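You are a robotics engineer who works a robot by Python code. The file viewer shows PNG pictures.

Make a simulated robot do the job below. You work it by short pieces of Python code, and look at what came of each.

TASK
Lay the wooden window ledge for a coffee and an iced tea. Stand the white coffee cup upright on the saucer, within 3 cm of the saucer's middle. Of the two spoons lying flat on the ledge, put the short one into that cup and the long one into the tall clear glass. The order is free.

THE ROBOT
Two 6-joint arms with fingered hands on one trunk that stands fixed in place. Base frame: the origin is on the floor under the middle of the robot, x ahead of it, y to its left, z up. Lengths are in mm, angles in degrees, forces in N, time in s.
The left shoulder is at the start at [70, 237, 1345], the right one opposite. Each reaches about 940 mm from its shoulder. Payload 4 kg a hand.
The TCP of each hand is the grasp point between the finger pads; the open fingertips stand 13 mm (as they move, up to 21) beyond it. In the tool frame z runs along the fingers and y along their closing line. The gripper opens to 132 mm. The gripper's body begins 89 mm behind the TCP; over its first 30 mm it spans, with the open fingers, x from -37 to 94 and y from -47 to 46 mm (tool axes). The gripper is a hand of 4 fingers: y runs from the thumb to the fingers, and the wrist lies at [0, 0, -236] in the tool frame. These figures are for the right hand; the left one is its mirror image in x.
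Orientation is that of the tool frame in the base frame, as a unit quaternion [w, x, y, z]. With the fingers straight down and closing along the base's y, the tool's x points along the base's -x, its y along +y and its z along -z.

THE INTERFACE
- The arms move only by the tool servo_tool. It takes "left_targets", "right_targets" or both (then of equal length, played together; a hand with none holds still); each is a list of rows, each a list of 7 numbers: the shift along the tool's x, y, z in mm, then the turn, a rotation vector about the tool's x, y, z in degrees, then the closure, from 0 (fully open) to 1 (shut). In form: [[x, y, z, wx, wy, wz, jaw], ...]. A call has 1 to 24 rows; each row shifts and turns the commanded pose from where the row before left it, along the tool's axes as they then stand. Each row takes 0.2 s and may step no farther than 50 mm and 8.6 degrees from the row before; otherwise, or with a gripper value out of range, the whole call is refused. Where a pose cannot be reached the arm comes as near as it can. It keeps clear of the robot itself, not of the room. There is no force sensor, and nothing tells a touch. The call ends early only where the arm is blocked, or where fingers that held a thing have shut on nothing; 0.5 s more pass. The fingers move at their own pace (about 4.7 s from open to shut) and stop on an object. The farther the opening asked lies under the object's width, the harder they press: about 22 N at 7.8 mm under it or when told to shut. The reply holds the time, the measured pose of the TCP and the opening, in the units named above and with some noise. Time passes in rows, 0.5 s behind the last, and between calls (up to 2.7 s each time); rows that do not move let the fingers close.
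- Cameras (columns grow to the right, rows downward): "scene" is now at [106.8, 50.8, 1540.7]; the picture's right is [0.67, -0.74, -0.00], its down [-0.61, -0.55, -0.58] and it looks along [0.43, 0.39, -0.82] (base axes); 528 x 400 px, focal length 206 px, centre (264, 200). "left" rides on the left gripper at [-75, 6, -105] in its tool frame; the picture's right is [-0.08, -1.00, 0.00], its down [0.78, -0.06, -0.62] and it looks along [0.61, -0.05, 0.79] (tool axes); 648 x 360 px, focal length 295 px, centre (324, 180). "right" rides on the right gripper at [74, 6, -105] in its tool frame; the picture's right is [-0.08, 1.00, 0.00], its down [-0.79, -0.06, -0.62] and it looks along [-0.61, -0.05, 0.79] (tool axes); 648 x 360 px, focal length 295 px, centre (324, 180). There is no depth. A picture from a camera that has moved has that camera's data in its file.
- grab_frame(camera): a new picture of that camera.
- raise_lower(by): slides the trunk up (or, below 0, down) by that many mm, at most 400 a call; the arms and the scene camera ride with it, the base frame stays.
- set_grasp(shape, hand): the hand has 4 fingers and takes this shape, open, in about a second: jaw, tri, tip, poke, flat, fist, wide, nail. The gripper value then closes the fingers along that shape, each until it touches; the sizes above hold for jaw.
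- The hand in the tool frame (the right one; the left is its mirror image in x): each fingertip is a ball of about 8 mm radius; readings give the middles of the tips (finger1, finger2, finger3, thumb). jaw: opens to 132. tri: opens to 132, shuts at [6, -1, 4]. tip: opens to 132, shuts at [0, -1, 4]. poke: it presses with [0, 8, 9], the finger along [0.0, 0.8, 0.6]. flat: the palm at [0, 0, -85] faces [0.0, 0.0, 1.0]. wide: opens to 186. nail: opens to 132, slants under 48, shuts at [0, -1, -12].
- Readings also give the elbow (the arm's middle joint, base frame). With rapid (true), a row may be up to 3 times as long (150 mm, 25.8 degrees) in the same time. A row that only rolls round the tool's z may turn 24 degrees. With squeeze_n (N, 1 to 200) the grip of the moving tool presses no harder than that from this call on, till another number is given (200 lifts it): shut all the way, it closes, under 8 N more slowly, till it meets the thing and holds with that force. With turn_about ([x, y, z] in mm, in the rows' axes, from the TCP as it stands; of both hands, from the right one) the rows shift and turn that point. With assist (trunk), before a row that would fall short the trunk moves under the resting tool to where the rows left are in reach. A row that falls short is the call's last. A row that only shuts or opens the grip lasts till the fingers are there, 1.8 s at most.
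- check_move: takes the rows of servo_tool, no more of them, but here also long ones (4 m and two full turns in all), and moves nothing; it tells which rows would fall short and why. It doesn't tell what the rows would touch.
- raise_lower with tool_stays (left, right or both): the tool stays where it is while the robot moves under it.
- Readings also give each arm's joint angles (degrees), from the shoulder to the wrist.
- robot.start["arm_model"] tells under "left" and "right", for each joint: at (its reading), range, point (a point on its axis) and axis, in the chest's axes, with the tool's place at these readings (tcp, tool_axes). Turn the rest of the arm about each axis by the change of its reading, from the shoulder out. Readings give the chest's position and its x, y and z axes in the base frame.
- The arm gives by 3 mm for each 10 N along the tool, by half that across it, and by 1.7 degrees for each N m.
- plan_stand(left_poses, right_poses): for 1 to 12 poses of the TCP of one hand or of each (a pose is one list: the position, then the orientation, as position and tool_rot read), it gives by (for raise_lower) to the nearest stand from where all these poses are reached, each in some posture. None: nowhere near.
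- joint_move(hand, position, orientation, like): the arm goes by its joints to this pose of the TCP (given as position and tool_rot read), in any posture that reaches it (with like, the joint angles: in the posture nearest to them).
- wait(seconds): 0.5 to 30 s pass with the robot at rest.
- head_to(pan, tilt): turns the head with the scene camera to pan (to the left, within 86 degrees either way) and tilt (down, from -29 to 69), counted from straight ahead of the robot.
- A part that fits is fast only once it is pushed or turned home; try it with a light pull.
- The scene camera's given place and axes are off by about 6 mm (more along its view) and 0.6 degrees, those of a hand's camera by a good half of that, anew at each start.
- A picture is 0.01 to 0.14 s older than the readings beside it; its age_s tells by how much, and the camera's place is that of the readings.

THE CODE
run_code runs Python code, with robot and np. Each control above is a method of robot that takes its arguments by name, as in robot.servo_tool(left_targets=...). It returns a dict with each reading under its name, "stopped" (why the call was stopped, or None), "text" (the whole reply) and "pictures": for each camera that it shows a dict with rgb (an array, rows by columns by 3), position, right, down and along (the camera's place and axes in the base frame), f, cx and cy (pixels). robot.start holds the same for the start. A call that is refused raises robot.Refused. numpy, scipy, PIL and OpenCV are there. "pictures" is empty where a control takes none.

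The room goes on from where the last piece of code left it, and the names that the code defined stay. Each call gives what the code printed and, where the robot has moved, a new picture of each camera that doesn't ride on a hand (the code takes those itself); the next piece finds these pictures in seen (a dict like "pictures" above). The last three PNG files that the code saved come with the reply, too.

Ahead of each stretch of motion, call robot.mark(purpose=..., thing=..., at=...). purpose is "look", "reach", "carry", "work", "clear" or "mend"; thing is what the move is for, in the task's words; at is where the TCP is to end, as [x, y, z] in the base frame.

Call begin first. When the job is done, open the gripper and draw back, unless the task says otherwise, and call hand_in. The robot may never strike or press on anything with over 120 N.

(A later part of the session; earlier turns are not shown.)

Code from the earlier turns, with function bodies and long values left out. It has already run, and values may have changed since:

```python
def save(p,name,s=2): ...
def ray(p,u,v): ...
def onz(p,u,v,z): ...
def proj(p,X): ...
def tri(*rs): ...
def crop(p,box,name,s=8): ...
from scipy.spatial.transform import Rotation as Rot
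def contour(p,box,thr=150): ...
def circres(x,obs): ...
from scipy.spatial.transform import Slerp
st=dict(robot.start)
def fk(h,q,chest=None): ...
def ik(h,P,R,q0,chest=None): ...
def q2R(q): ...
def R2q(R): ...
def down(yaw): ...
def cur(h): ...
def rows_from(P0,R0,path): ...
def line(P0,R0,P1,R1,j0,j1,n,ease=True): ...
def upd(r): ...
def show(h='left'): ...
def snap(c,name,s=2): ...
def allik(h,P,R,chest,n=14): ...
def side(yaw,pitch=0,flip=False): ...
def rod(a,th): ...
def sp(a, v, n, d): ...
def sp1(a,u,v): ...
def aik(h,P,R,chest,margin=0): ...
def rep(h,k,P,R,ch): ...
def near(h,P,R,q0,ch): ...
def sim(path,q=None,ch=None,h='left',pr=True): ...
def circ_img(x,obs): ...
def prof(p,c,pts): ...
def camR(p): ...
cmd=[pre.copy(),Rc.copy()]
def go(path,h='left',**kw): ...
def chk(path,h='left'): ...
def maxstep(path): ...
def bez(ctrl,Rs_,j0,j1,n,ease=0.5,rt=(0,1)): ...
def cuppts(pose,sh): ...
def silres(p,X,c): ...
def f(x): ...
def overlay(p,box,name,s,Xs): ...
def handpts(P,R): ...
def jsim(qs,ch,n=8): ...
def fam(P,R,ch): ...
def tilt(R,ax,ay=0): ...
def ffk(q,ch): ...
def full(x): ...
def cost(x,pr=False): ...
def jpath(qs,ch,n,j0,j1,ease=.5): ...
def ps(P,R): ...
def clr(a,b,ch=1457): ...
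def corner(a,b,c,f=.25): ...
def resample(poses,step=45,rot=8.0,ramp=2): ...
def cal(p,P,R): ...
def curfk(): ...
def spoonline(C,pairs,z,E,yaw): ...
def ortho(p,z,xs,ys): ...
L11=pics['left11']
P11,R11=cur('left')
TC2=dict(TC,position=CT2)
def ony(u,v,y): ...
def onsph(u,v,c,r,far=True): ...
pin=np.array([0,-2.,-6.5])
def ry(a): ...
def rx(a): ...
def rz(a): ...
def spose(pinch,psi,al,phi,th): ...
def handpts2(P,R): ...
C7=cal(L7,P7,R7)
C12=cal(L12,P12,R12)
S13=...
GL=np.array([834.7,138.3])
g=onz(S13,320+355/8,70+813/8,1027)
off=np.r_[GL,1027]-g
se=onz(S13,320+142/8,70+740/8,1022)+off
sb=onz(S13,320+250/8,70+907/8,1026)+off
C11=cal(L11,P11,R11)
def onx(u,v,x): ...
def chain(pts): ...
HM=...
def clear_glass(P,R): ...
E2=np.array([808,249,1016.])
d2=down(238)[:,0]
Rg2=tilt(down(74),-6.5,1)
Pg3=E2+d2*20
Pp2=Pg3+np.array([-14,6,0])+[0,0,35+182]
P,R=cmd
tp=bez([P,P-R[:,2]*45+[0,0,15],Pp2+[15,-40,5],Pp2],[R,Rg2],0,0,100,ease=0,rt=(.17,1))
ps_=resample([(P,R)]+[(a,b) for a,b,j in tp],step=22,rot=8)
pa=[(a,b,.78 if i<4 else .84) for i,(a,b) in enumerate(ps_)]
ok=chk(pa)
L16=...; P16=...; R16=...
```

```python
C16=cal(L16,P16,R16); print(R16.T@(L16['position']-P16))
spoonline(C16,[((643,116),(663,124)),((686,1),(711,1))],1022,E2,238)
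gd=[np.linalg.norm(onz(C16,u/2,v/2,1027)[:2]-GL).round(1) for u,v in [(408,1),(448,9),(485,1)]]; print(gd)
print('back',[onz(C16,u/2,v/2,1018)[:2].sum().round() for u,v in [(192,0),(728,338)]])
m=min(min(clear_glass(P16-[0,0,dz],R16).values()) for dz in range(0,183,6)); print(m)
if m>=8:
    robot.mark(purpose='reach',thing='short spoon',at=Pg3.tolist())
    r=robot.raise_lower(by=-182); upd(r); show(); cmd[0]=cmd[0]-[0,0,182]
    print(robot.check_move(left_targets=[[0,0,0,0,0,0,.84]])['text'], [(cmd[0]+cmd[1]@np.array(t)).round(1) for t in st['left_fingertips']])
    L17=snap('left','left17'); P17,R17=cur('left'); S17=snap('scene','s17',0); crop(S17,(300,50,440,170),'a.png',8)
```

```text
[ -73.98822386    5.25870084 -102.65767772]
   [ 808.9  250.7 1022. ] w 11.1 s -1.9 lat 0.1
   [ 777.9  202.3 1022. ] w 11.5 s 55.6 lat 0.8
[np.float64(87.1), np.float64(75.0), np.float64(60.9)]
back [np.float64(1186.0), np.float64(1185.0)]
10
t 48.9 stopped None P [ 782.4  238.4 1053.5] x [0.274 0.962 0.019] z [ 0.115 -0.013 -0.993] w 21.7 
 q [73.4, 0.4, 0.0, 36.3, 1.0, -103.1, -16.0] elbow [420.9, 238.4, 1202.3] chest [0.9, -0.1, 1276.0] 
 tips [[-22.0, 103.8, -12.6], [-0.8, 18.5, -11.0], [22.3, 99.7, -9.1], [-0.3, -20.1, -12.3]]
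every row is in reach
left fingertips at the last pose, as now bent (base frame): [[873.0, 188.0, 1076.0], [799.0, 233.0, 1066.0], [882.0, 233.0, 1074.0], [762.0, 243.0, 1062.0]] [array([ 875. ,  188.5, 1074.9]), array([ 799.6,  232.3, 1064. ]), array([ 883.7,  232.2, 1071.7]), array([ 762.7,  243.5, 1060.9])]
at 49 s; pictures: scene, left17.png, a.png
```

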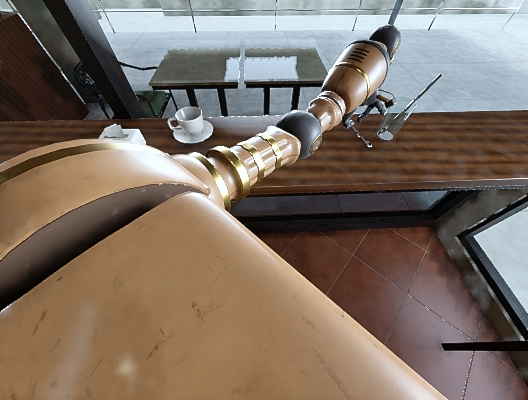

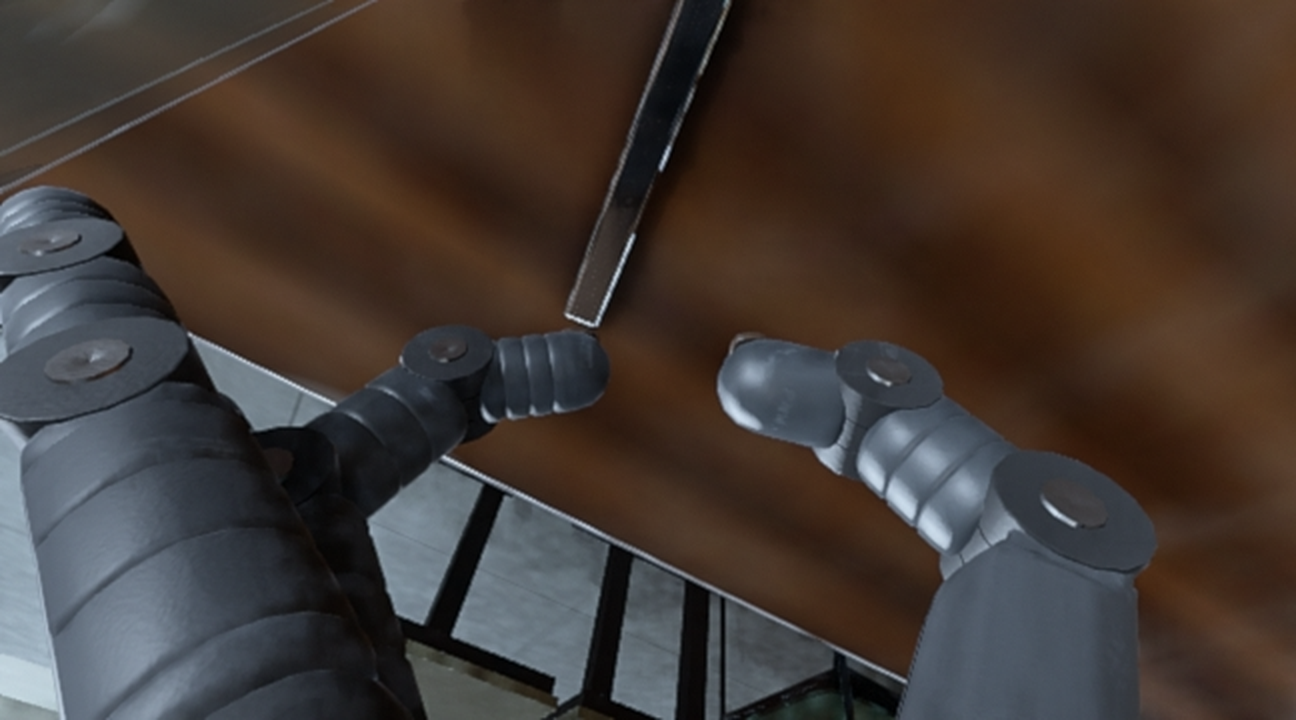

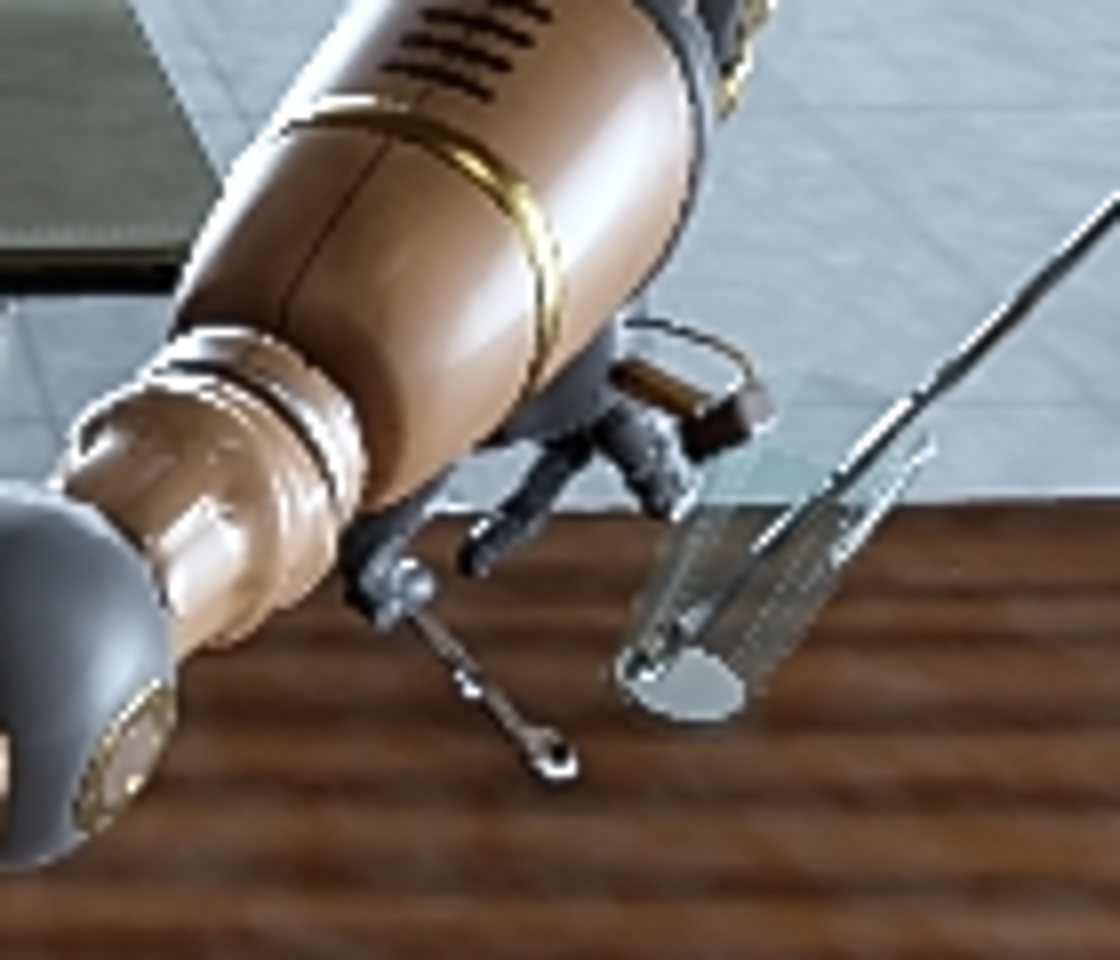

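```python
C17=cal(L17,P17,R17); print(R17.T@(L17['position']-P17))
spoonline(C17,[((565,316),(598,327)),((604,205),(643,216)),((639,105),(685,117)),((677,1),(729,10))],1022,E2,238)
print('end',tri(ray(C16,653/2,120/2),ray(C17,581.5/2,321.5/2)))
prof(C17,GL,[(1,96),(100,45),(188,1)])
print([np.linalg.norm(onz(C16,u/2,v/2,1146)[:2]-GL).round(1) for u,v in [(408,1),(448,9),(485,1)]])
for s in [20,24]:
  for tx in [-5.5,-6,-6.5]:
    R=tilt(down(74.5),tx,1.5); P=E2+d2*s; P[:2]-=(R@[0,-1,-5])[:2]; q=fam(P,R,1275.5); print(s,tx,None if q is None else q.round(),clear_glass(P,R)); chk([(P,R,.84)])
```

```text
[ -74.57780258    4.64629646 -104.37894084]
   [ 810.9  252.1 1022. ] w 9.7 s -4.1 lat -0.8
   [ 791.4  221.3 1022. ] w 9.9 s 32.3 lat -0.7
   [ 777.8  200.  1022. ] w 10.3 s 57.6 lat -0.4
   [ 766.2  181.9 1022. ] w 10.3 s 79.1 lat -0.1
end (array([ 808.51001746,  249.06955964, 1026.99224318]), [np.float64(0.4691239909313882), np.float64(0.46912399093149315)])
(1, 96) z 1108.3 r 36.1
(100, 45) z 1077.7 r 34.0
(188, 1) z 1020.5 r 30.6
[np.float64(38.5), np.float64(38.6), np.float64(38.3)]
20 -5.5 None {'thumb': 76, 'f2': 36, 'sp1': 11, 'sp3': 56, 'body': 12, 'cam': 4, 'win': 27, 'low': 1017}
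every row is in reach
left fingertips at the last pose, as now bent (base frame): [[889.0, 182.0, 1039.0], [815.0, 226.0, 1031.0], [898.0, 227.0, 1037.0], [777.0, 237.0, 1028.0]]
20 -6 None {'thumb': 76, 'f2': 36, 'sp1': 11, 'sp3': 56, 'body': 13, 'cam': 5, 'win': 27, 'low': 1017}
every row is in reach
left fingertips at the last pose, as now bent (base frame): [[889.0, 182.0, 1040.0], [815.0, 226.0, 1031.0], [898.0, 227.0, 1038.0], [777.0, 237.0, 1028.0]]
20 -6.5 [ 79.  -0.   0.  18.   0. -90. -15.] {'thumb': 76, 'f2': 36, 'sp1': 11, 'sp3': 56, 'body': 14, 'cam': 6, 'win': 27, 'low': 1016}
every row is in reach
left fingertips at the last pose, as now bent (base frame): [[889.0, 182.0, 1041.0], [815.0, 226.0, 1031.0], [898.0, 227.0, 1039.0], [777.0, 237.0, 1027.0]]
24 -5.5 None {'thumb': 74, 'f2': 32, 'sp1': 7, 'sp3': 53, 'body': 10, 'cam': 6, 'win': 30, 'low': 1017}
every row is in reach
left fingertips at the last pose, as now bent (base frame): [[887.0, 178.0, 1039.0], [813.0, 223.0, 1031.0], [896.0, 224.0, 1037.0], [775.0, 234.0, 1028.0]]
24 -6 [ 79.  -1.   0.  18.  -0. -91. -15.] {'thumb': 74, 'f2': 32, 'sp1': 7, 'sp3': 53, 'body': 11, 'cam': 6, 'win': 31, 'low': 1017}
every row is in reach
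left fingertips at the last pose, as now bent (base frame): [[887.0, 179.0, 1040.0], [813.0, 223.0, 1031.0], [896.0, 224.0, 1038.0], [775.0, 234.0, 1028.0]]
24 -6.5 [ 77.  -1.   0.  22.   0. -93. -15.] {'thumb': 74, 'f2': 32, 'sp1': 7, 'sp3': 53, 'body': 12, 'cam': 7, 'win': 31, 'low': 1016}
every row is in reach
left fingertips at the last pose, as now bent (base frame): [[887.0, 179.0, 1041.0], [813.0, 223.0, 1031.0], [895.0, 224.0, 1039.0], [775.0, 234.0, 1027.0]]
at 49 s; pictures: scene
```

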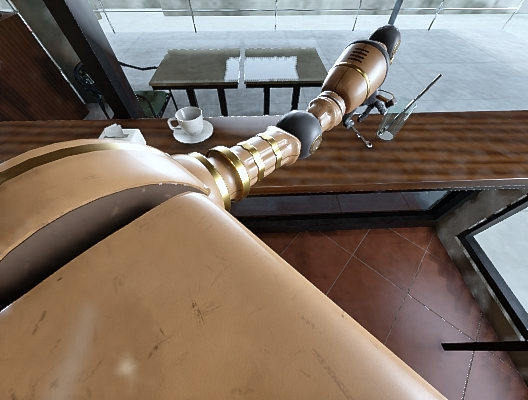

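```python
Rg2=tilt(down(74),-6.2,1.5); Pg3=E2+d2*21+down(238)[:,1]*-0.4; Pg3[:2]-=(Rg2@[0,-1,-5])[:2]; Pg3[2]=1012.5
tp=bez([cmd[0],Pg3+[0,0,18],Pg3],[cmd[1],Rg2],.84,.84,5,ease=.9)
sim(tp); print([min(clear_glass(a,b).values()) for a,b,j in tp])
if chk(tp):
    robot.mark(purpose='reach',thing='short spoon',at=Pg3.tolist())
    go(tp); L18=snap('left','left18'); P18,R18=cur('left'); S18=snap('scene','s18',0); crop(S18,(320,70,420,160),'a.png',10)
```

```text
0 [ 786.  237. 1047.] [  74    0    0   33    1 -101  -16] dq 3 elb [ 424.  239. 1209.] wr [ 759.  240. 1282.]
1 [ 791.  234. 1039.] [ 76   0   0  28   1 -98 -16] dq 5 elb [ 426.  237. 1220.] wr [ 765.  237. 1273.]
2 [ 796.  232. 1027.] [ 78   0   0  22   0 -94 -16] dq 6 elb [ 428.  235. 1234.] wr [ 770.  234. 1262.]
3 [ 798.  231. 1017.] [ 80   0   0  16   0 -90 -16] dq 6 elb [ 429.  235. 1246.] wr [ 772.  232. 1252.]
4 [ 799.  231. 1012.] [ 81   0   0  14   0 -89 -16] dq 2 elb [ 430.  234. 1249.] wr [ 772.  232. 1247.]
[11, 10, 8, 6, 6]
every row is in reach
left fingertips at the last pose, as now bent (base frame): [[888.0, 180.0, 1037.0], [815.0, 225.0, 1027.0], [897.0, 225.0, 1035.0], [777.0, 236.0, 1024.0]]
t 50.2 stopped None P [ 796.4  230.7 1018. ] x [0.274 0.962 0.026] z [ 0.115 -0.006 -0.993] w 22.1 
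 q [78.3, -0.4, 0.0, 20.1, 0.2, -91.6, -15.6] elbow [425.8, 235.5, 1234.6] chest [-1.7, 0.1, 1274.7] 
 tips [[-22.0, 103.8, -12.6], [-0.8, 18.5, -11.0], [22.3, 99.7, -9.1], [0.2, -20.0, -12.9]]
 err [-2.3  0.   5.5] [-0.09 -0.21  0.03]
at 50 s; pictures: scene, left18.png, a.png
```

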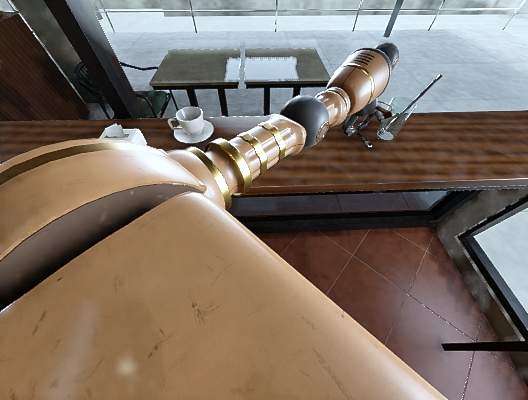

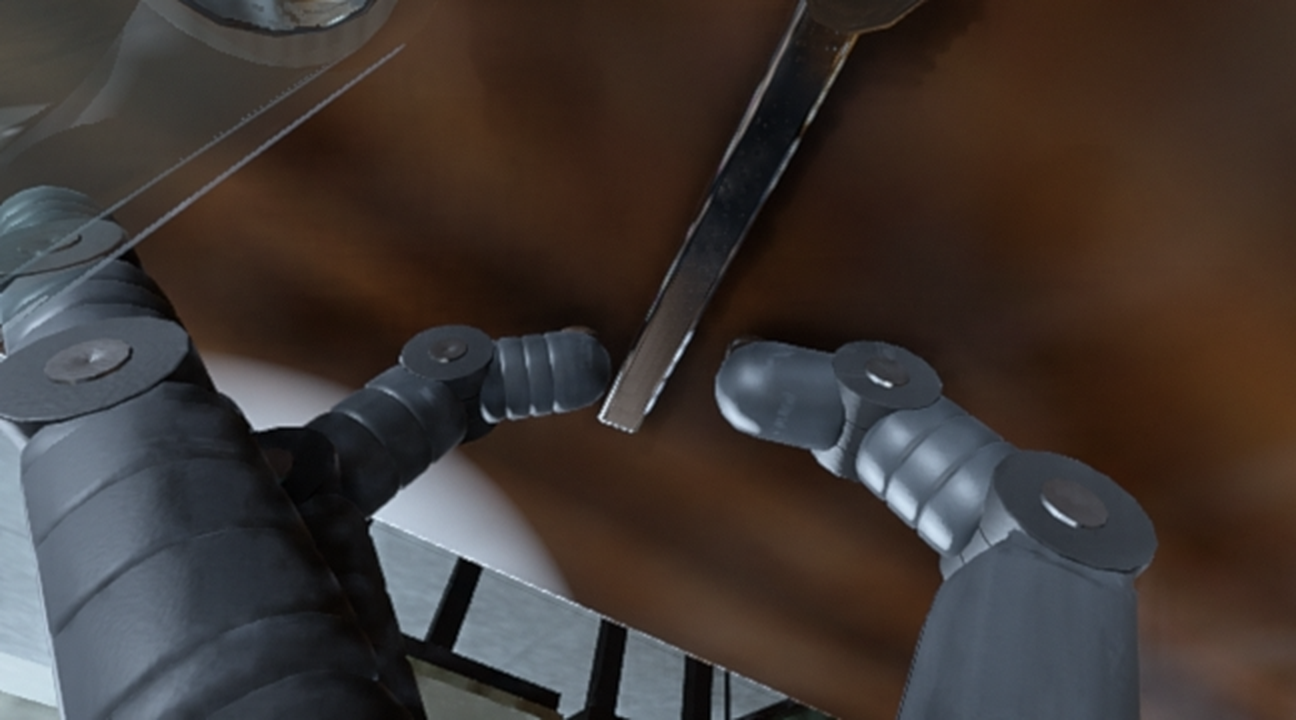

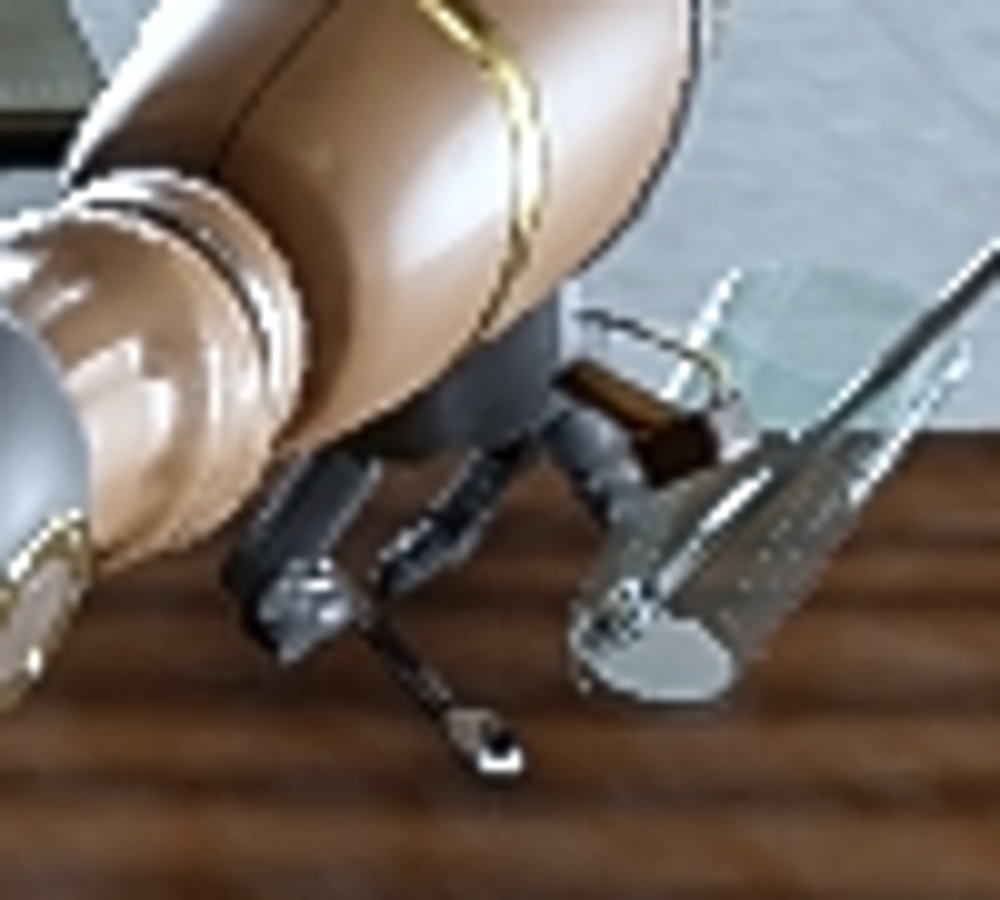

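```python
go([(Pg3,Rg2,1.0)],squeeze_n=5); L19=snap('left','left19'); P19,R19=cur('left'); crop(L19,(260,130,420,250),'a.png',7)
```

```text
t 51.7 stopped None P [ 796.5  231.6 1018.7] x [0.273 0.961 0.031] z [ 0.113 -0.    -0.994] w 5.6 
 q [78.3, -0.5, 0.0, 20.1, -0.1, -91.9, -15.6] elbow [425.6, 235.5, 1232.4] chest [0.1, 0.7, 1275.3] 
 tips [[-22.8, 95.5, -6.8], [-0.1, 7.8, -10.8], [22.4, 92.5, -4.6], [-0.2, -13.8, -13.1]]
 err [-2.2  0.9  6.2] [ 0.26 -0.09  0.05]
at 52 s; pictures: scene, left19.png, a.png
```

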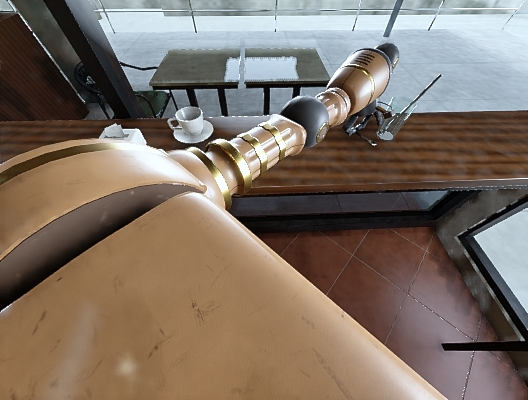

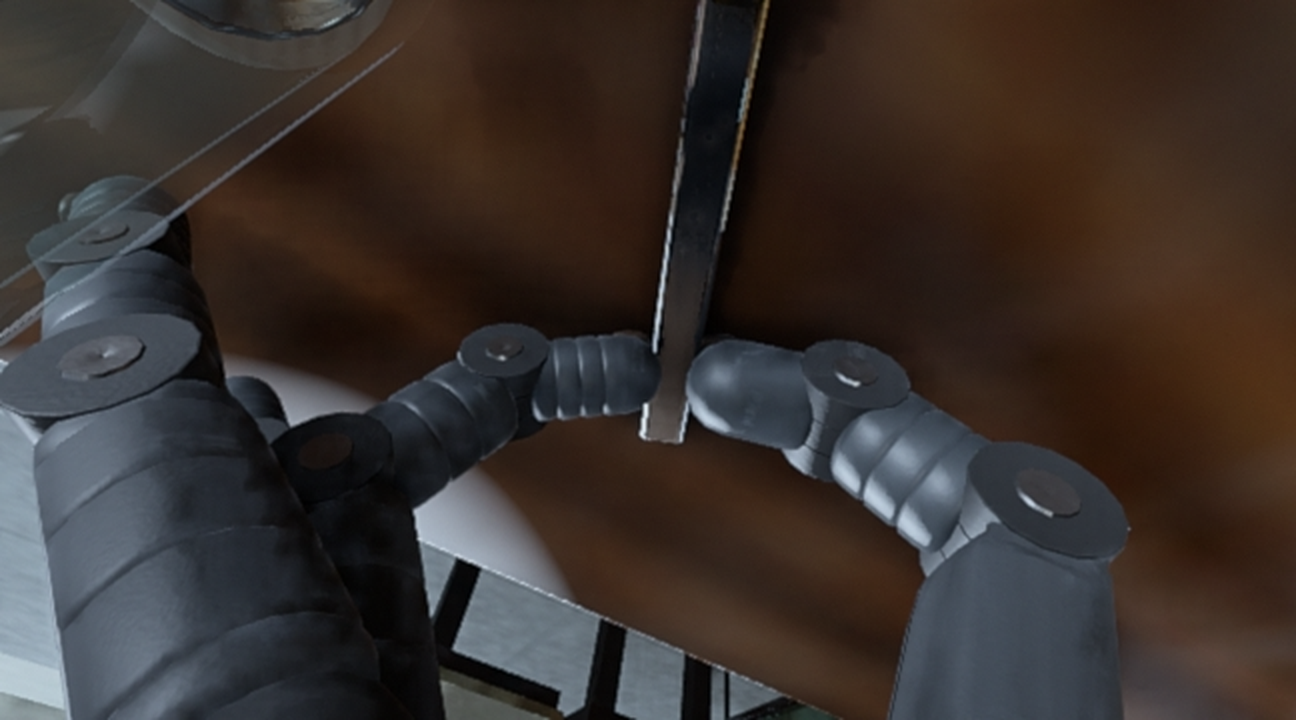

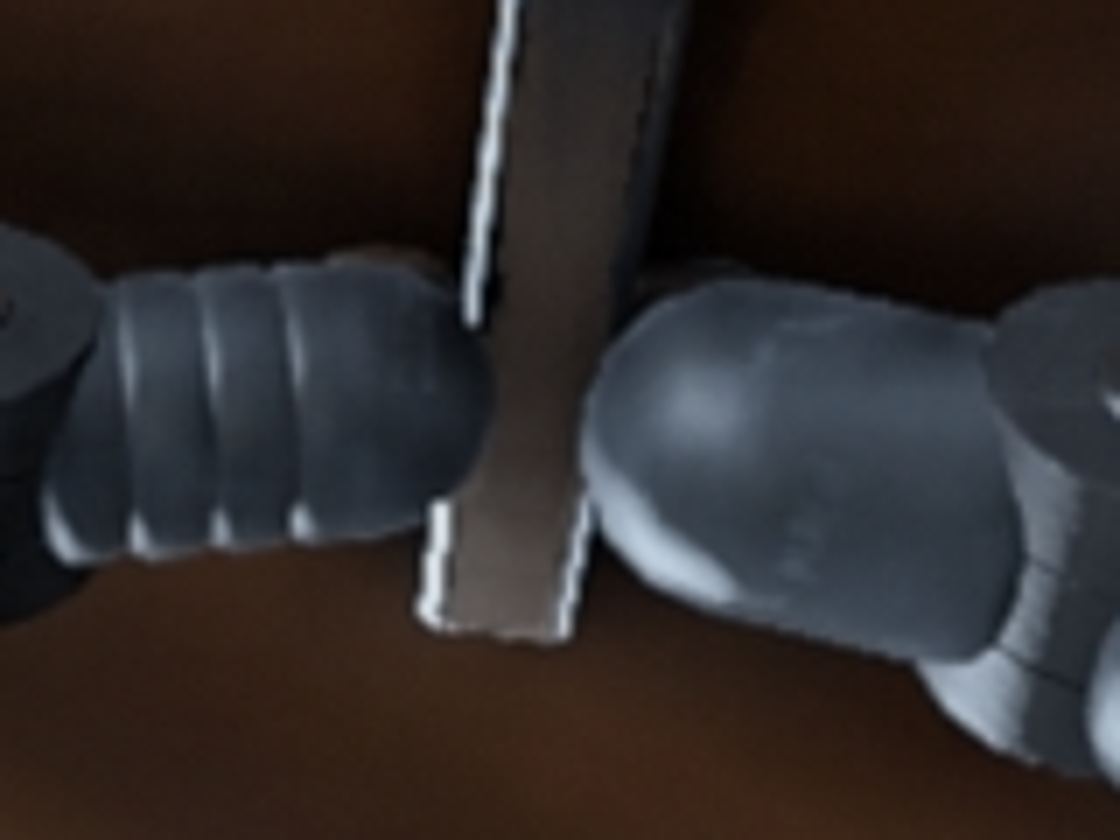

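```python
pa=[(Pg3+[-2,0,9],Rg2,1),(Pg3+[-5,1,17],Rg2@ry(1),1),(Pg3+[-11,3,25],Rg2@ry(3),1),(Pg3+[-20,6,33],Rg2@ry(5),1)]
sim(pa); print([clear_glass(a,b) for a,b,j in pa])
if chk(pa):
    robot.mark(purpose='carry',thing='short spoon',at=[400,655,1125])
    go(pa); L20=snap('left','left20'); P20,R20=cur('left'); S20=snap('scene','s20',0); crop(S20,(320,70,420,160),'a.png',10)
```

```text
0 [ 797.  231. 1022.] [ 78   0   0  20   0 -92 -16] dq 1 elb [ 428.  234. 1235.] wr [ 770.  232. 1256.]
1 [ 794.  232. 1030.] [ 76  -1   0  26  -1 -96 -15] dq 6 elb [ 426.  233. 1220.] wr [ 766.  229. 1264.]
2 [ 788.  234. 1038.] [  73   -1    0   34   -3 -100  -15] dq 8 elb [ 423.  229. 1201.] wr [ 758.  223. 1272.]
3 [ 779.  237. 1046.] [  70   -2    0   42   -6 -104  -16] dq 8 elb [ 418.  226. 1182.] wr [ 747.  218. 1279.]
[{'thumb': 76, 'f2': 34, 'sp1': 8, 'sp3': 54, 'body': 13, 'cam': 8, 'win': 30, 'low': 1022}, {'thumb': 78, 'f2': 33, 'sp1': 7, 'sp3': 53, 'body': 13, 'cam': 10, 'win': 31, 'low': 1030}, {'thumb': 82, 'f2': 32, 'sp1': 6, 'sp3': 51, 'body': 15, 'cam': 16, 'win': 35, 'low': 1038}, {'thumb': 89, 'f2': 33, 'sp1': 6, 'sp3': 51, 'body': 20, 'cam': 25, 'win': 39, 'low': 1046}]
every row is in reach
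left fingertips at the last pose, as now bent (base frame): [[861.0, 188.0, 1061.0], [784.0, 233.0, 1059.0], [872.0, 232.0, 1064.0], [762.0, 239.0, 1059.0]]
t 53.1 stopped None P [ 776.3  237.2 1047.4] x [0.26  0.958 0.117] z [ 0.137  0.084 -0.987] w 3.8 
 q [69.7, -1.6, 0.0, 42.5, -5.6, -104.5, -15.8] elbow [416.4, 225.9, 1179.8] chest [0.4, -0.6, 1275.7] 
 tips [[-22.8, 82.0, 0.5], [-0.1, 7.8, -10.8], [22.4, 84.9, 0.7], [-0.2, -13.8, -13.1]]
 err [-2.4  0.5  1.9] [ 0.24 -0.14  0.17]
at 53 s; pictures: scene, left20.png, a.png
```

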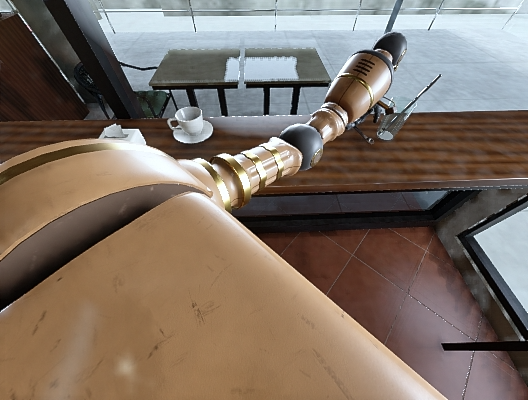

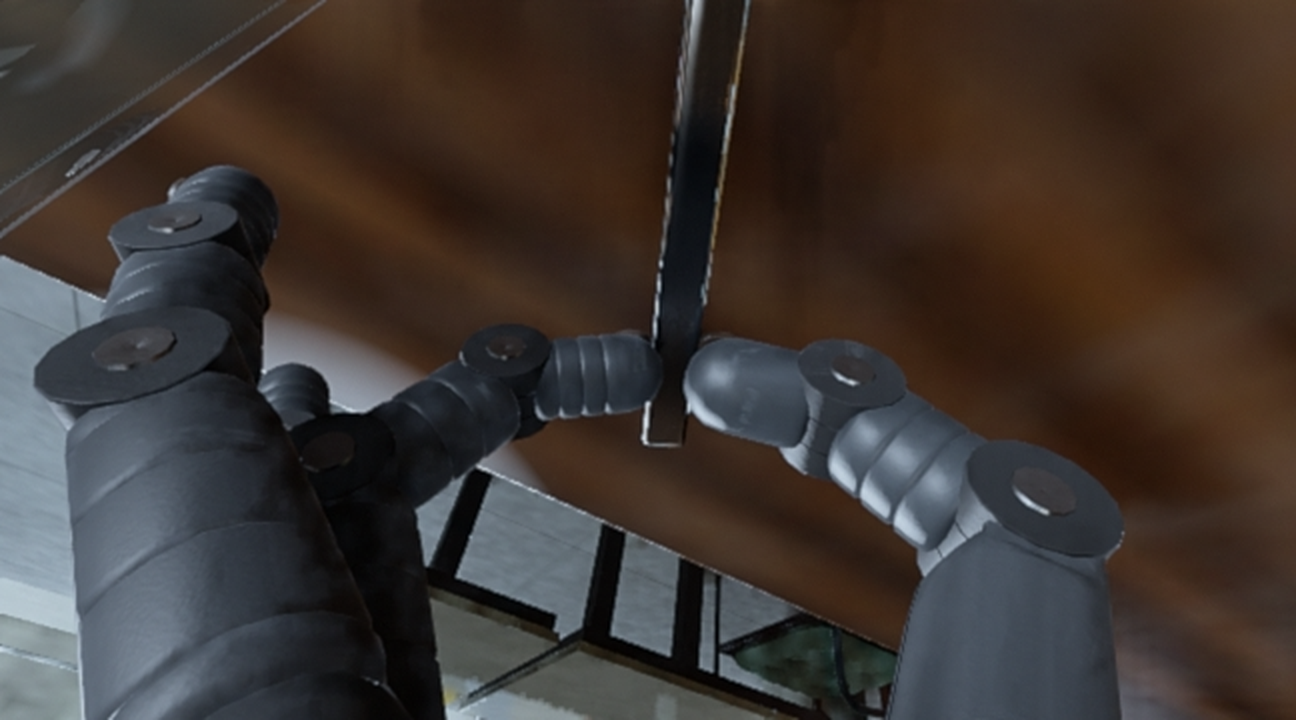

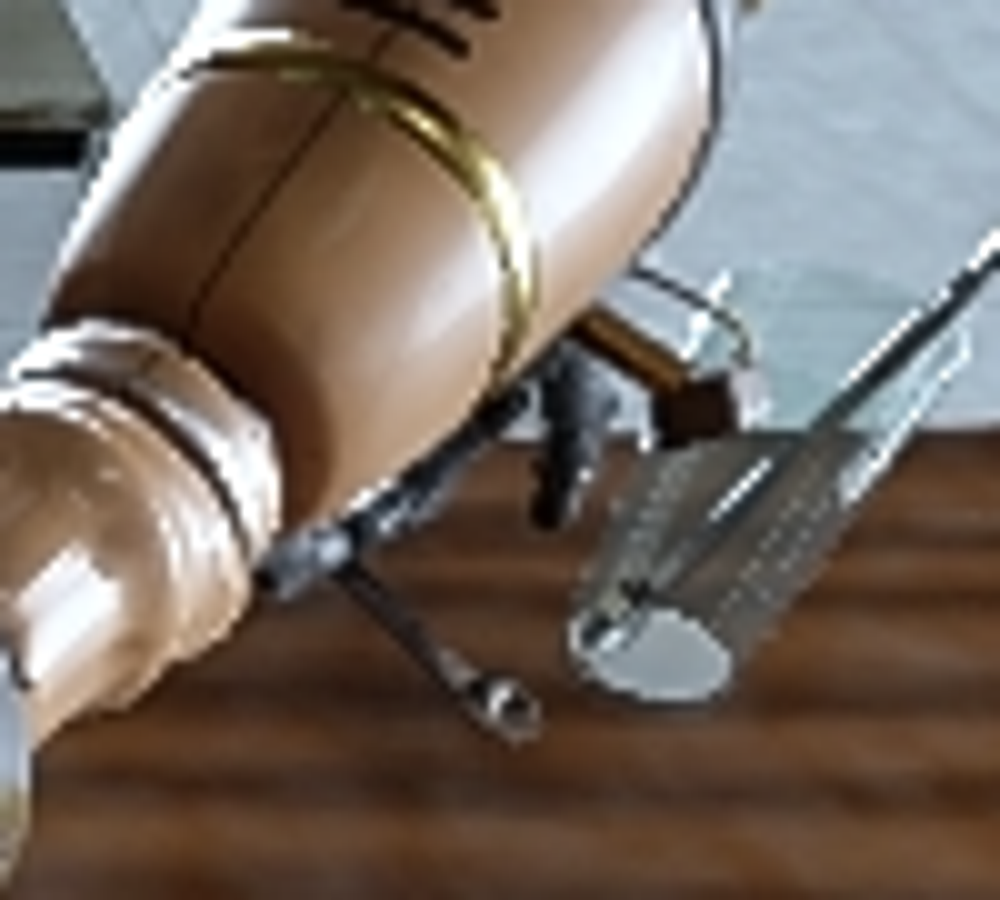

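```python
CUP=np.array([396,642.])
tipS=pin+100*np.array([-np.cos(np.radians(11)),0,np.sin(np.radians(11))])
P,R=cmd; RB2=side(66,35,True); PB2=np.array([680,335,1118.])
poses=[(P,R)]
tp=bez([P,P+[-55,25,0],[*PB2[:2],P[2]]],[R,RB2],1,1,100,ease=0)
sl=Slerp([0,1],Rot.from_matrix([R,RB2])); z0=(P+R@tipS)[2]
for i,(a,b,j) in enumerate(tp):
    t=(i+1)/100; b=sl(t**1.6).as_matrix(); a=a.copy(); a[2]=z0+12*t-(b@tipS)[2]; poses.append((a,b))
pa=[(a,b,1) for a,b in resample(poses,step=24,rot=7.5)]; maxstep(pa); qe=sim(pa); print(z0)
print([min(clear_glass(a,b).values()) for a,b,j in pa], clear_glass(*pa[-1][:2])); chk(pa)
for ch in [1405,1457]:
  for yaw in [60,75,90]:
    for pit in [11,25]:
        Rr_=side(yaw,pit,True); Pr=np.r_[CUP,1033]-Rr_@tipS
        q=fam(Pr,Rr_,ch); q2=fam(Pr+[0,0,90],Rr_,ch)
        print(ch,yaw,pit,Pr.round(),None if q is None else (q.round(),fk('left',q,ch)[2][3].round()),None if q2 is None else q2.round(),clear_glass(Pr,Rr_)['win'],clear_glass(Pr,Rr_)['low'])
```

```text
n 9 max step 22.9 7.2
0 [ 769.  242. 1048.] [  67   -2    0   48   -6 -107  -17] dq 5 elb [ 413.  227. 1166.] wr [ 736.  220. 1281.]
1 [ 751.  253. 1056.] [  63   -2    0   57  -11 -111  -19] dq 10 elb [ 404.  224. 1141.] wr [ 714.  216. 1287.]
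2 [ 735.  266. 1066.] [  60   -3    0   65  -18 -114  -24] dq 8 elb [ 395.  218. 1122.] wr [ 693.  208. 1292.]
3 [ 721.  280. 1078.] [  57   -5    0   72  -26 -115  -29] dq 8 elb [ 386.  208. 1106.] wr [ 672.  197. 1295.]
4 [ 709.  293. 1090.] [  54   -6    0   77  -35 -114  -34] dq 9 elb [ 377.  198. 1091.] wr [ 654.  186. 1293.]
5 [ 699.  306. 1101.] [  51   -8    0   82  -43 -111  -40] dq 8 elb [ 366.  187. 1077.] wr [ 637.  176. 1288.]
6 [ 691.  318. 1110.] [  48  -10    0   86  -51 -107  -44] dq 8 elb [ 355.  177. 1063.] wr [ 622.  167. 1278.]
7 [ 683.  329. 1118.] [  45  -11    0   89  -58 -102  -47] dq 7 elb [ 341.  168. 1049.] wr [ 608.  161. 1265.]
8 [ 680.  335. 1121.] [ 43 -12   0  91 -61 -99 -48] dq 3 elb [ 334.  164. 1042.] wr [ 601.  158. 1257.]
1021.7999332401505
[10, 19, 31, 46, 60, 63, 65, 66, 66] {'thumb': 205, 'f2': 130, 'sp1': 107, 'sp3': 121, 'body': 138, 'cam': 157, 'win': 66, 'low': 1095}
every row is in reach
left fingertips at the last pose, as now bent (base frame): [[749.0, 290.0, 1104.0], [682.0, 323.0, 1129.0], [762.0, 313.0, 1141.0], [661.0, 331.0, 1130.0]]
1405 60 11 [ 401.  647. 1132.] None None 63 1052
1405 60 25 [ 413.  667. 1127.] None None 35 1078
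1405 75 11 [ 400.  648. 1132.] (array([ -25.,   63.,    0.,  121.,  -22., -101.,   11.]), array([  31.,  557., 1246.])) None 39 1052
1405 75 25 [ 406.  671. 1127.] None None 13 1078
1405 90 11 [ 398.  648. 1132.] (array([  -9.,   45.,    0.,  113.,  -36., -108.,   -5.]), array([  64.,  492., 1151.])) [  -6.   60.    0.  121.  -22. -118.   -6.] 17 1052
1405 90 25 [ 398.  672. 1127.] (array([ -11.,   63.,    0.,  114.,   -2., -109.,    9.]), array([  70.,  557., 1242.])) None -4 1078
1457 60 11 [ 401.  647. 1132.] (array([-41.,  71.,   0., 119., -26., -86.,  27.]), array([  18.,  576., 1348.])) None 63 1052
1457 60 25 [ 413.  667. 1127.] None None 35 1078
1457 75 11 [ 400.  648. 1132.] (array([-22.,  50.,   0., 115., -34., -93.,   6.]), array([  12.,  510., 1231.])) [ -32.   84.    0.  125.   -4. -107.   27.] 39 1052
1457 75 25 [ 406.  671. 1127.] (array([-27.,  71.,   0., 115.,  -2., -92.,  19.]), array([  45.,  575., 1338.])) None 13 1078
1457 90 11 [ 398.  648. 1132.] (array([  -9.,   38.,    0.,  107.,  -42., -101.,   -2.]), array([  58.,  460., 1175.])) [  -8.   51.    0.  117.  -31. -112.   -6.] 17 1052
1457 90 25 [ 398.  672. 1127.] (array([ -11.,   53.,    0.,  109.,  -13., -104.,    6.]), array([  62.,  524., 1240.])) [ -12.   73.    0.  117.    8. -112.   15.] -4 1078
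at 53 s; pictures: scene
```

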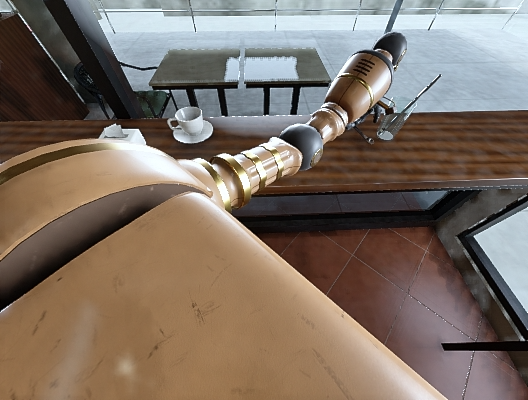

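```python
P,R=cmd; RB2=side(68,40,True)@rx(-3); PB2=np.array([695,320,1118.])
poses=[(P,R)]
tp=bez([P,P+[-48,22,0],[*PB2[:2],P[2]]],[R,RB2],1,1,100,ease=0)
sl=Slerp([0,1],Rot.from_matrix([R,RB2]))
for i,(a,b,j) in enumerate(tp):
    t=(i+1)/100; b=sl(t**1.4).as_matrix(); a=a.copy(); a[2]=z0+8*t-(b@tipS)[2]; poses.append((a,b))
pa=[(a,b,1) for a,b in resample(poses,step=22,rot=7.5)]; maxstep(pa); qe=sim(pa)
cl=[min(clear_glass(a,b).values()) for a,b,j in pa]; print(cl)
if chk(pa) and min(cl)>=7:
    robot.mark(purpose='carry',thing='short spoon',at=[400,650,1130])
    go(pa,squeeze_n=9); L21=snap('left','left21'); P21,R21=cur('left'); S21=snap('scene','s21',0); crop(S21,(270,40,400,160),'a.png',8)
```

```text
n 8 max step 21.1 7.2
0 [ 770.  241. 1048.] [  67   -2    0   47   -7 -107  -17] dq 5 elb [ 413.  225. 1167.] wr [ 736.  217. 1281.]
1 [ 754.  251. 1057.] [  63   -3    0   57  -13 -111  -20] dq 9 elb [ 404.  220. 1142.] wr [ 715.  209. 1287.]
2 [ 740.  263. 1068.] [  60   -4    0   65  -20 -113  -24] dq 8 elb [ 396.  212. 1123.] wr [ 695.  199. 1291.]
3 [ 727.  276. 1079.] [  57   -6    0   71  -28 -113  -29] dq 8 elb [ 386.  202. 1107.] wr [ 675.  188. 1292.]
4 [ 716.  289. 1090.] [  54   -7    0   77  -37 -112  -35] dq 9 elb [ 376.  191. 1091.] wr [ 656.  177. 1290.]
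5 [ 707.  301. 1100.] [  51   -9    0   81  -45 -108  -39] dq 8 elb [ 365.  180. 1076.] wr [ 639.  167. 1283.]
6 [ 699.  314. 1109.] [  48  -11    0   85  -53 -104  -43] dq 7 elb [ 352.  171. 1062.] wr [ 623.  160. 1272.]
7 [ 695.  320. 1113.] [  46  -11    0   87  -56 -102  -45] dq 3 elb [ 345.  167. 1054.] wr [ 616.  157. 1265.]
[9, 16, 26, 39, 53, 63, 65, 65]
every row is in reach
left fingertips at the last pose, as now bent (base frame): [[763.0, 273.0, 1099.0], [697.0, 309.0, 1122.0], [777.0, 299.0, 1135.0], [677.0, 317.0, 1123.0]]
t 55.1 stopped None P [ 692.8  320.7 1114.9] x [0.241 0.599 0.764] z [ 0.336  0.687 -0.644] w 2.8 
 q [45.9, -11.2, 0.0, 87.7, -55.7, -101.9, -45.3] elbow [341.1, 167.1, 1054.3] chest [0.4, -0.4, 1275.7] 
 tips [[-23.1, 78.0, 3.3], [-0.1, 7.8, -10.8], [22.7, 78.5, 4.5], [0.0, -13.3, -12.4]]
 err [-2.2  0.7  1.8] [-0.21 -0.03 -0.05]
at 55 s; pictures: scene, left21.png, a.png
```

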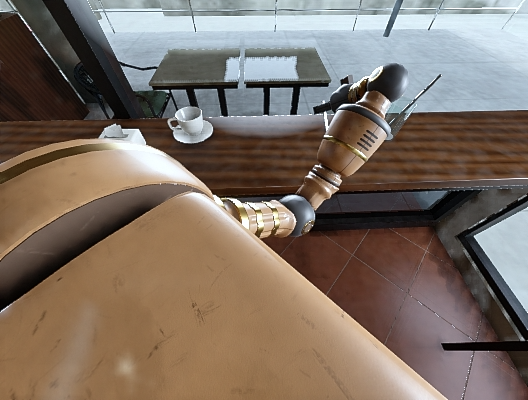

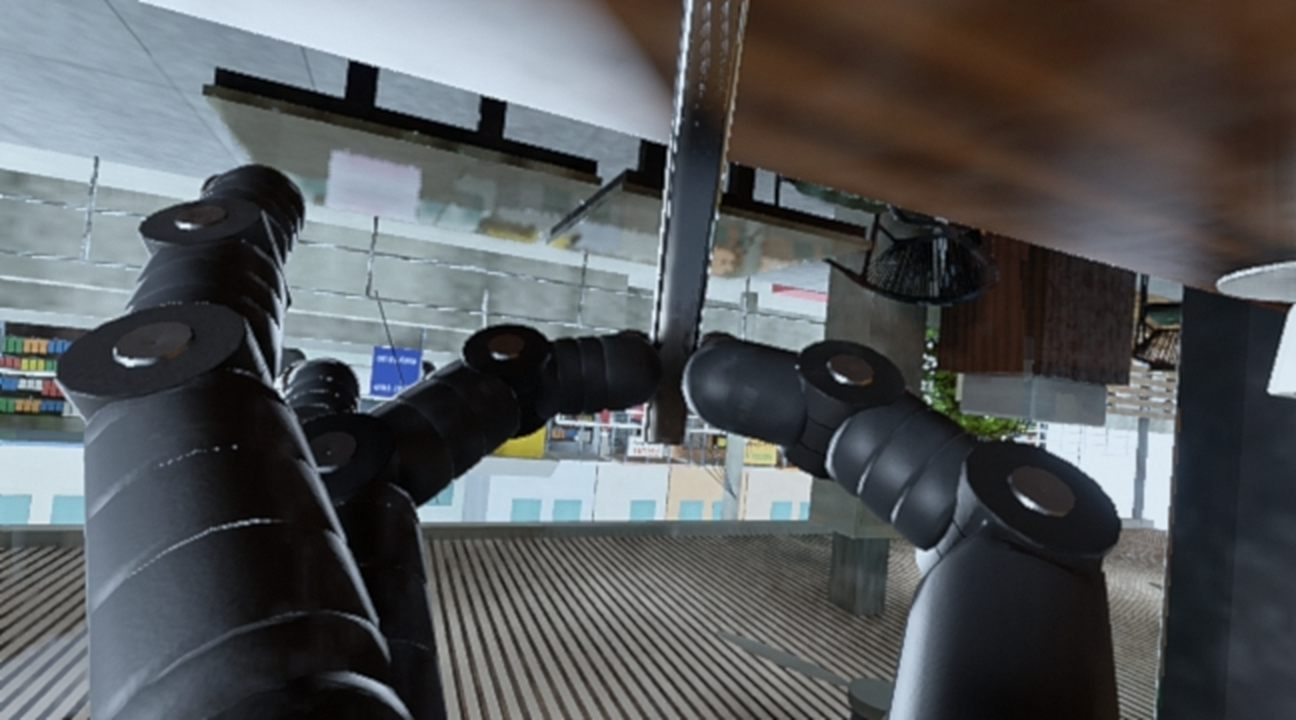

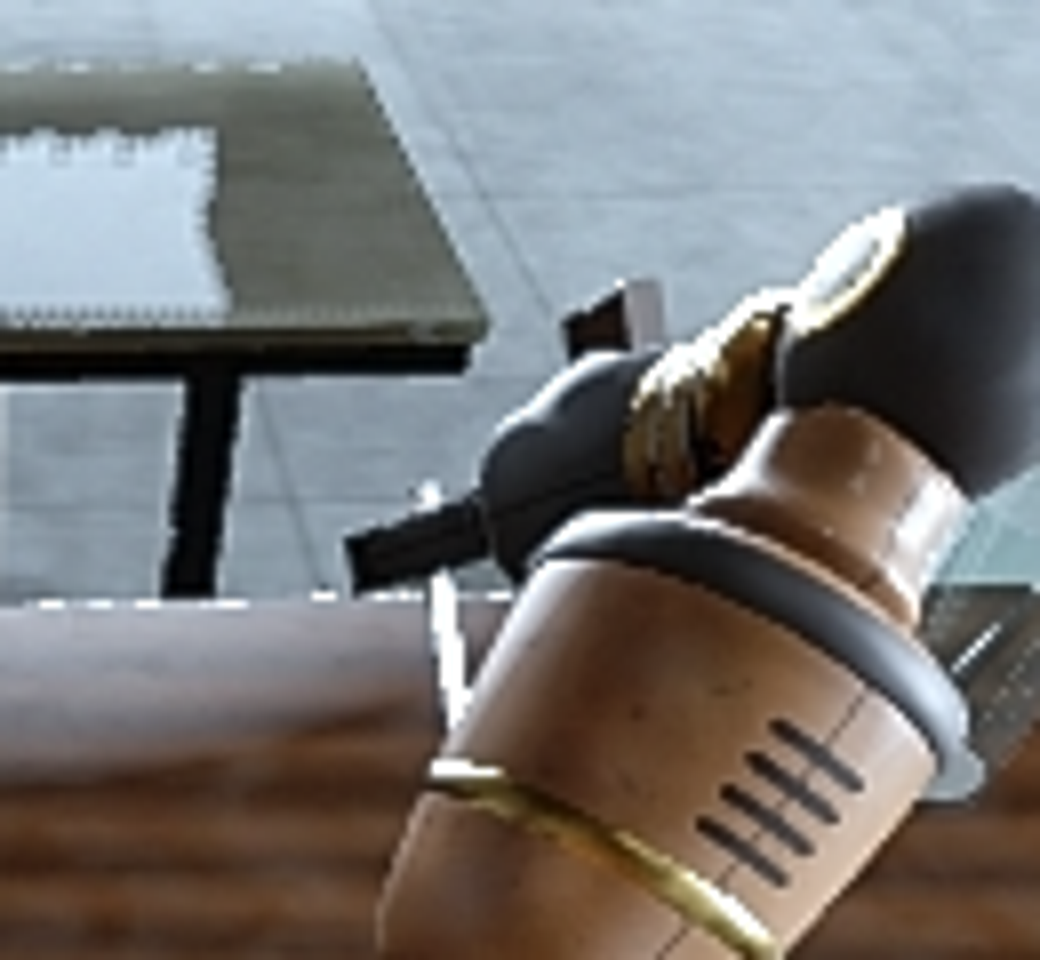

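```python
Rr_=side(80,9,True); Pr=np.r_[CUP,1120]-Rr_@tipS
P=cmd[0]+[0,0,181];R=cmd[1]
tp=bez([P,(P+Pr)/2+[0,0,-12],Pr],[R,Rr_],1,1,100,ease=0,rt=(0,.6))
pa=[(a,b,1) for a,b in resample([(P,R)]+[(a,b) for a,b,j in tp],step=36,rot=7,ramp=3)]
print(len(pa)); qe=sim(pa,ch=1456.7); print([clear_glass(a,b)['win'] for a,b,j in pa]); print(st['trunk travel left (down, up)'])
okm=all(near('left',a,b,qe,1456.7) is not None for a,b,j in pa)
if okm:
    robot.mark(purpose='carry',thing='short spoon',at=[400,650,1130])
    r=robot.raise_lower(by=181); upd(r); show(); cmd[0]=P
    print(robot.check_move(left_targets=[[0,0,0,0,0,0,1]])['text'], [(cmd[0]+cmd[1]@np.array(t)).round(1) for t in st['left_fingertips']])
    if chk(pa) and st['left_gripper_width']>1:
        go(pa); L22=snap('left','left22'); P22,R22=cur('left'); S22=snap('scene','s22',0); crop(S22,(160,100,260,190),'a.png',10)
```

```text
15
0 [ 687.  328. 1292.] [  44  -11    0   89  -57 -101  -45] dq 2 elb [ 339.  168. 1228.] wr [ 609.  161. 1439.]
1 [ 672.  345. 1287.] [  41  -10    0   92  -59 -100  -46] dq 3 elb [ 327.  173. 1213.] wr [ 596.  169. 1426.]
2 [ 650.  370. 1280.] [ 37  -9   0  97 -62 -97 -47] dq 5 elb [ 308.  181. 1192.] wr [ 577.  183. 1405.]
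3 [ 627.  394. 1273.] [ 32  -7   0 101 -64 -95 -46] dq 4 elb [ 288.  193. 1174.] wr [ 559.  197. 1384.]
4 [ 604.  419. 1266.] [ 28  -5   0 104 -65 -93 -45] dq 4 elb [ 267.  209. 1157.] wr [ 541.  213. 1363.]
5 [ 582.  444. 1260.] [ 24  -1   0 107 -66 -92 -43] dq 4 elb [ 244.  228. 1142.] wr [ 524.  230. 1341.]
6 [ 559.  469. 1254.] [ 20   2   0 109 -67 -91 -41] dq 4 elb [ 221.  251. 1130.] wr [ 507.  248. 1319.]
7 [ 536.  494. 1248.] [ 15   7   0 111 -67 -90 -37] dq 4 elb [ 196.  278. 1122.] wr [ 490.  268. 1298.]
8 [ 513.  519. 1242.] [ 11  12   0 112 -66 -91 -33] dq 5 elb [ 170.  309. 1119.] wr [ 473.  289. 1279.]
9 [ 490.  544. 1237.] [  7  19   0 115 -60 -94 -31] dq 7 elb [ 144.  352. 1124.] wr [ 450.  314. 1274.]
10 [ 467.  569. 1232.] [  2  27   0 118 -53 -97 -26] dq 8 elb [ 115.  399. 1139.] wr [ 427.  339. 1269.]
11 [ 444.  594. 1227.] [  -3   36    0  120  -45 -101  -19] dq 9 elb [  86.  449. 1167.] wr [ 404.  364. 1264.]
12 [ 421.  619. 1223.] [ -10   47    0  121  -36 -104  -10] dq 11 elb [  60.  500. 1212.] wr [ 381.  389. 1260.]
13 [ 406.  636. 1220.] [ -16   56    0  122  -28 -106   -1] dq 9 elb [  48.  535. 1256.] wr [ 366.  406. 1257.]
14 [ 398.  645. 1219.] [ -19   61    0  122  -24 -107    5] dq 6 elb [  45.  551. 1284.] wr [ 358.  415. 1256.]
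[64, 62, 59, 56, 53, 51, 48, 45, 42, 41, 39, 38, 36, 35, 34]
[-758.0, 182.0]
t 57.9 stopped None P [ 692.3  319.5 1296.7] x [0.24  0.598 0.764] z [ 0.336  0.688 -0.644] w 2.8 
 q [45.9, -11.1, 0.0, 87.5, -55.7, -101.9, -45.1] elbow [345.2, 166.4, 1235.0] chest [-0.1, -0.9, 1455.7] 
 tips [[-23.1, 78.0, 3.3], [-0.1, 7.8, -10.8], [22.7, 78.5, 4.5], [0.0, -13.3, -12.4]]
every row is in reach
left fingertips at the last pose, as now bent (base frame): [[760.0, 277.0, 1278.0], [697.0, 309.0, 1302.0], [771.0, 305.0, 1313.0], [677.0, 317.0, 1303.0]] [array([ 761.6,  276.4, 1277. ]), array([ 698.5,  309.3, 1301.3]), array([ 773.5,  304.3, 1311.3]), array([ 678.7,  316.9, 1301.7])]
every row is in reach
left fingertips at the last pose, as now bent (base frame): [[474.0, 631.0, 1196.0], [403.0, 633.0, 1221.0], [475.0, 639.0, 1241.0], [382.0, 635.0, 1221.0]]
t 61.4 stopped None P [ 396.7  645.  1218. ] x [0.024 0.153 0.988] z [ 0.169  0.973 -0.155] w 1.0 
 q [-19.6, 62.1, 0.0, 122.4, -23.3, -107.7, 6.0] elbow [41.8, 553.9, 1291.4] chest [2.1, 0.2, 1457.2] 
 tips [[-23.1, 78.0, 3.3], [1.5, 9.2, -9.8], [22.7, 78.5, 4.5], [0.9, -12.1, -12.6]]
 err [-1.8  0.5 -0.9] [ 0.07 -0.15  0.17]
at 61 s; pictures: scene, left22.png, a.png
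```

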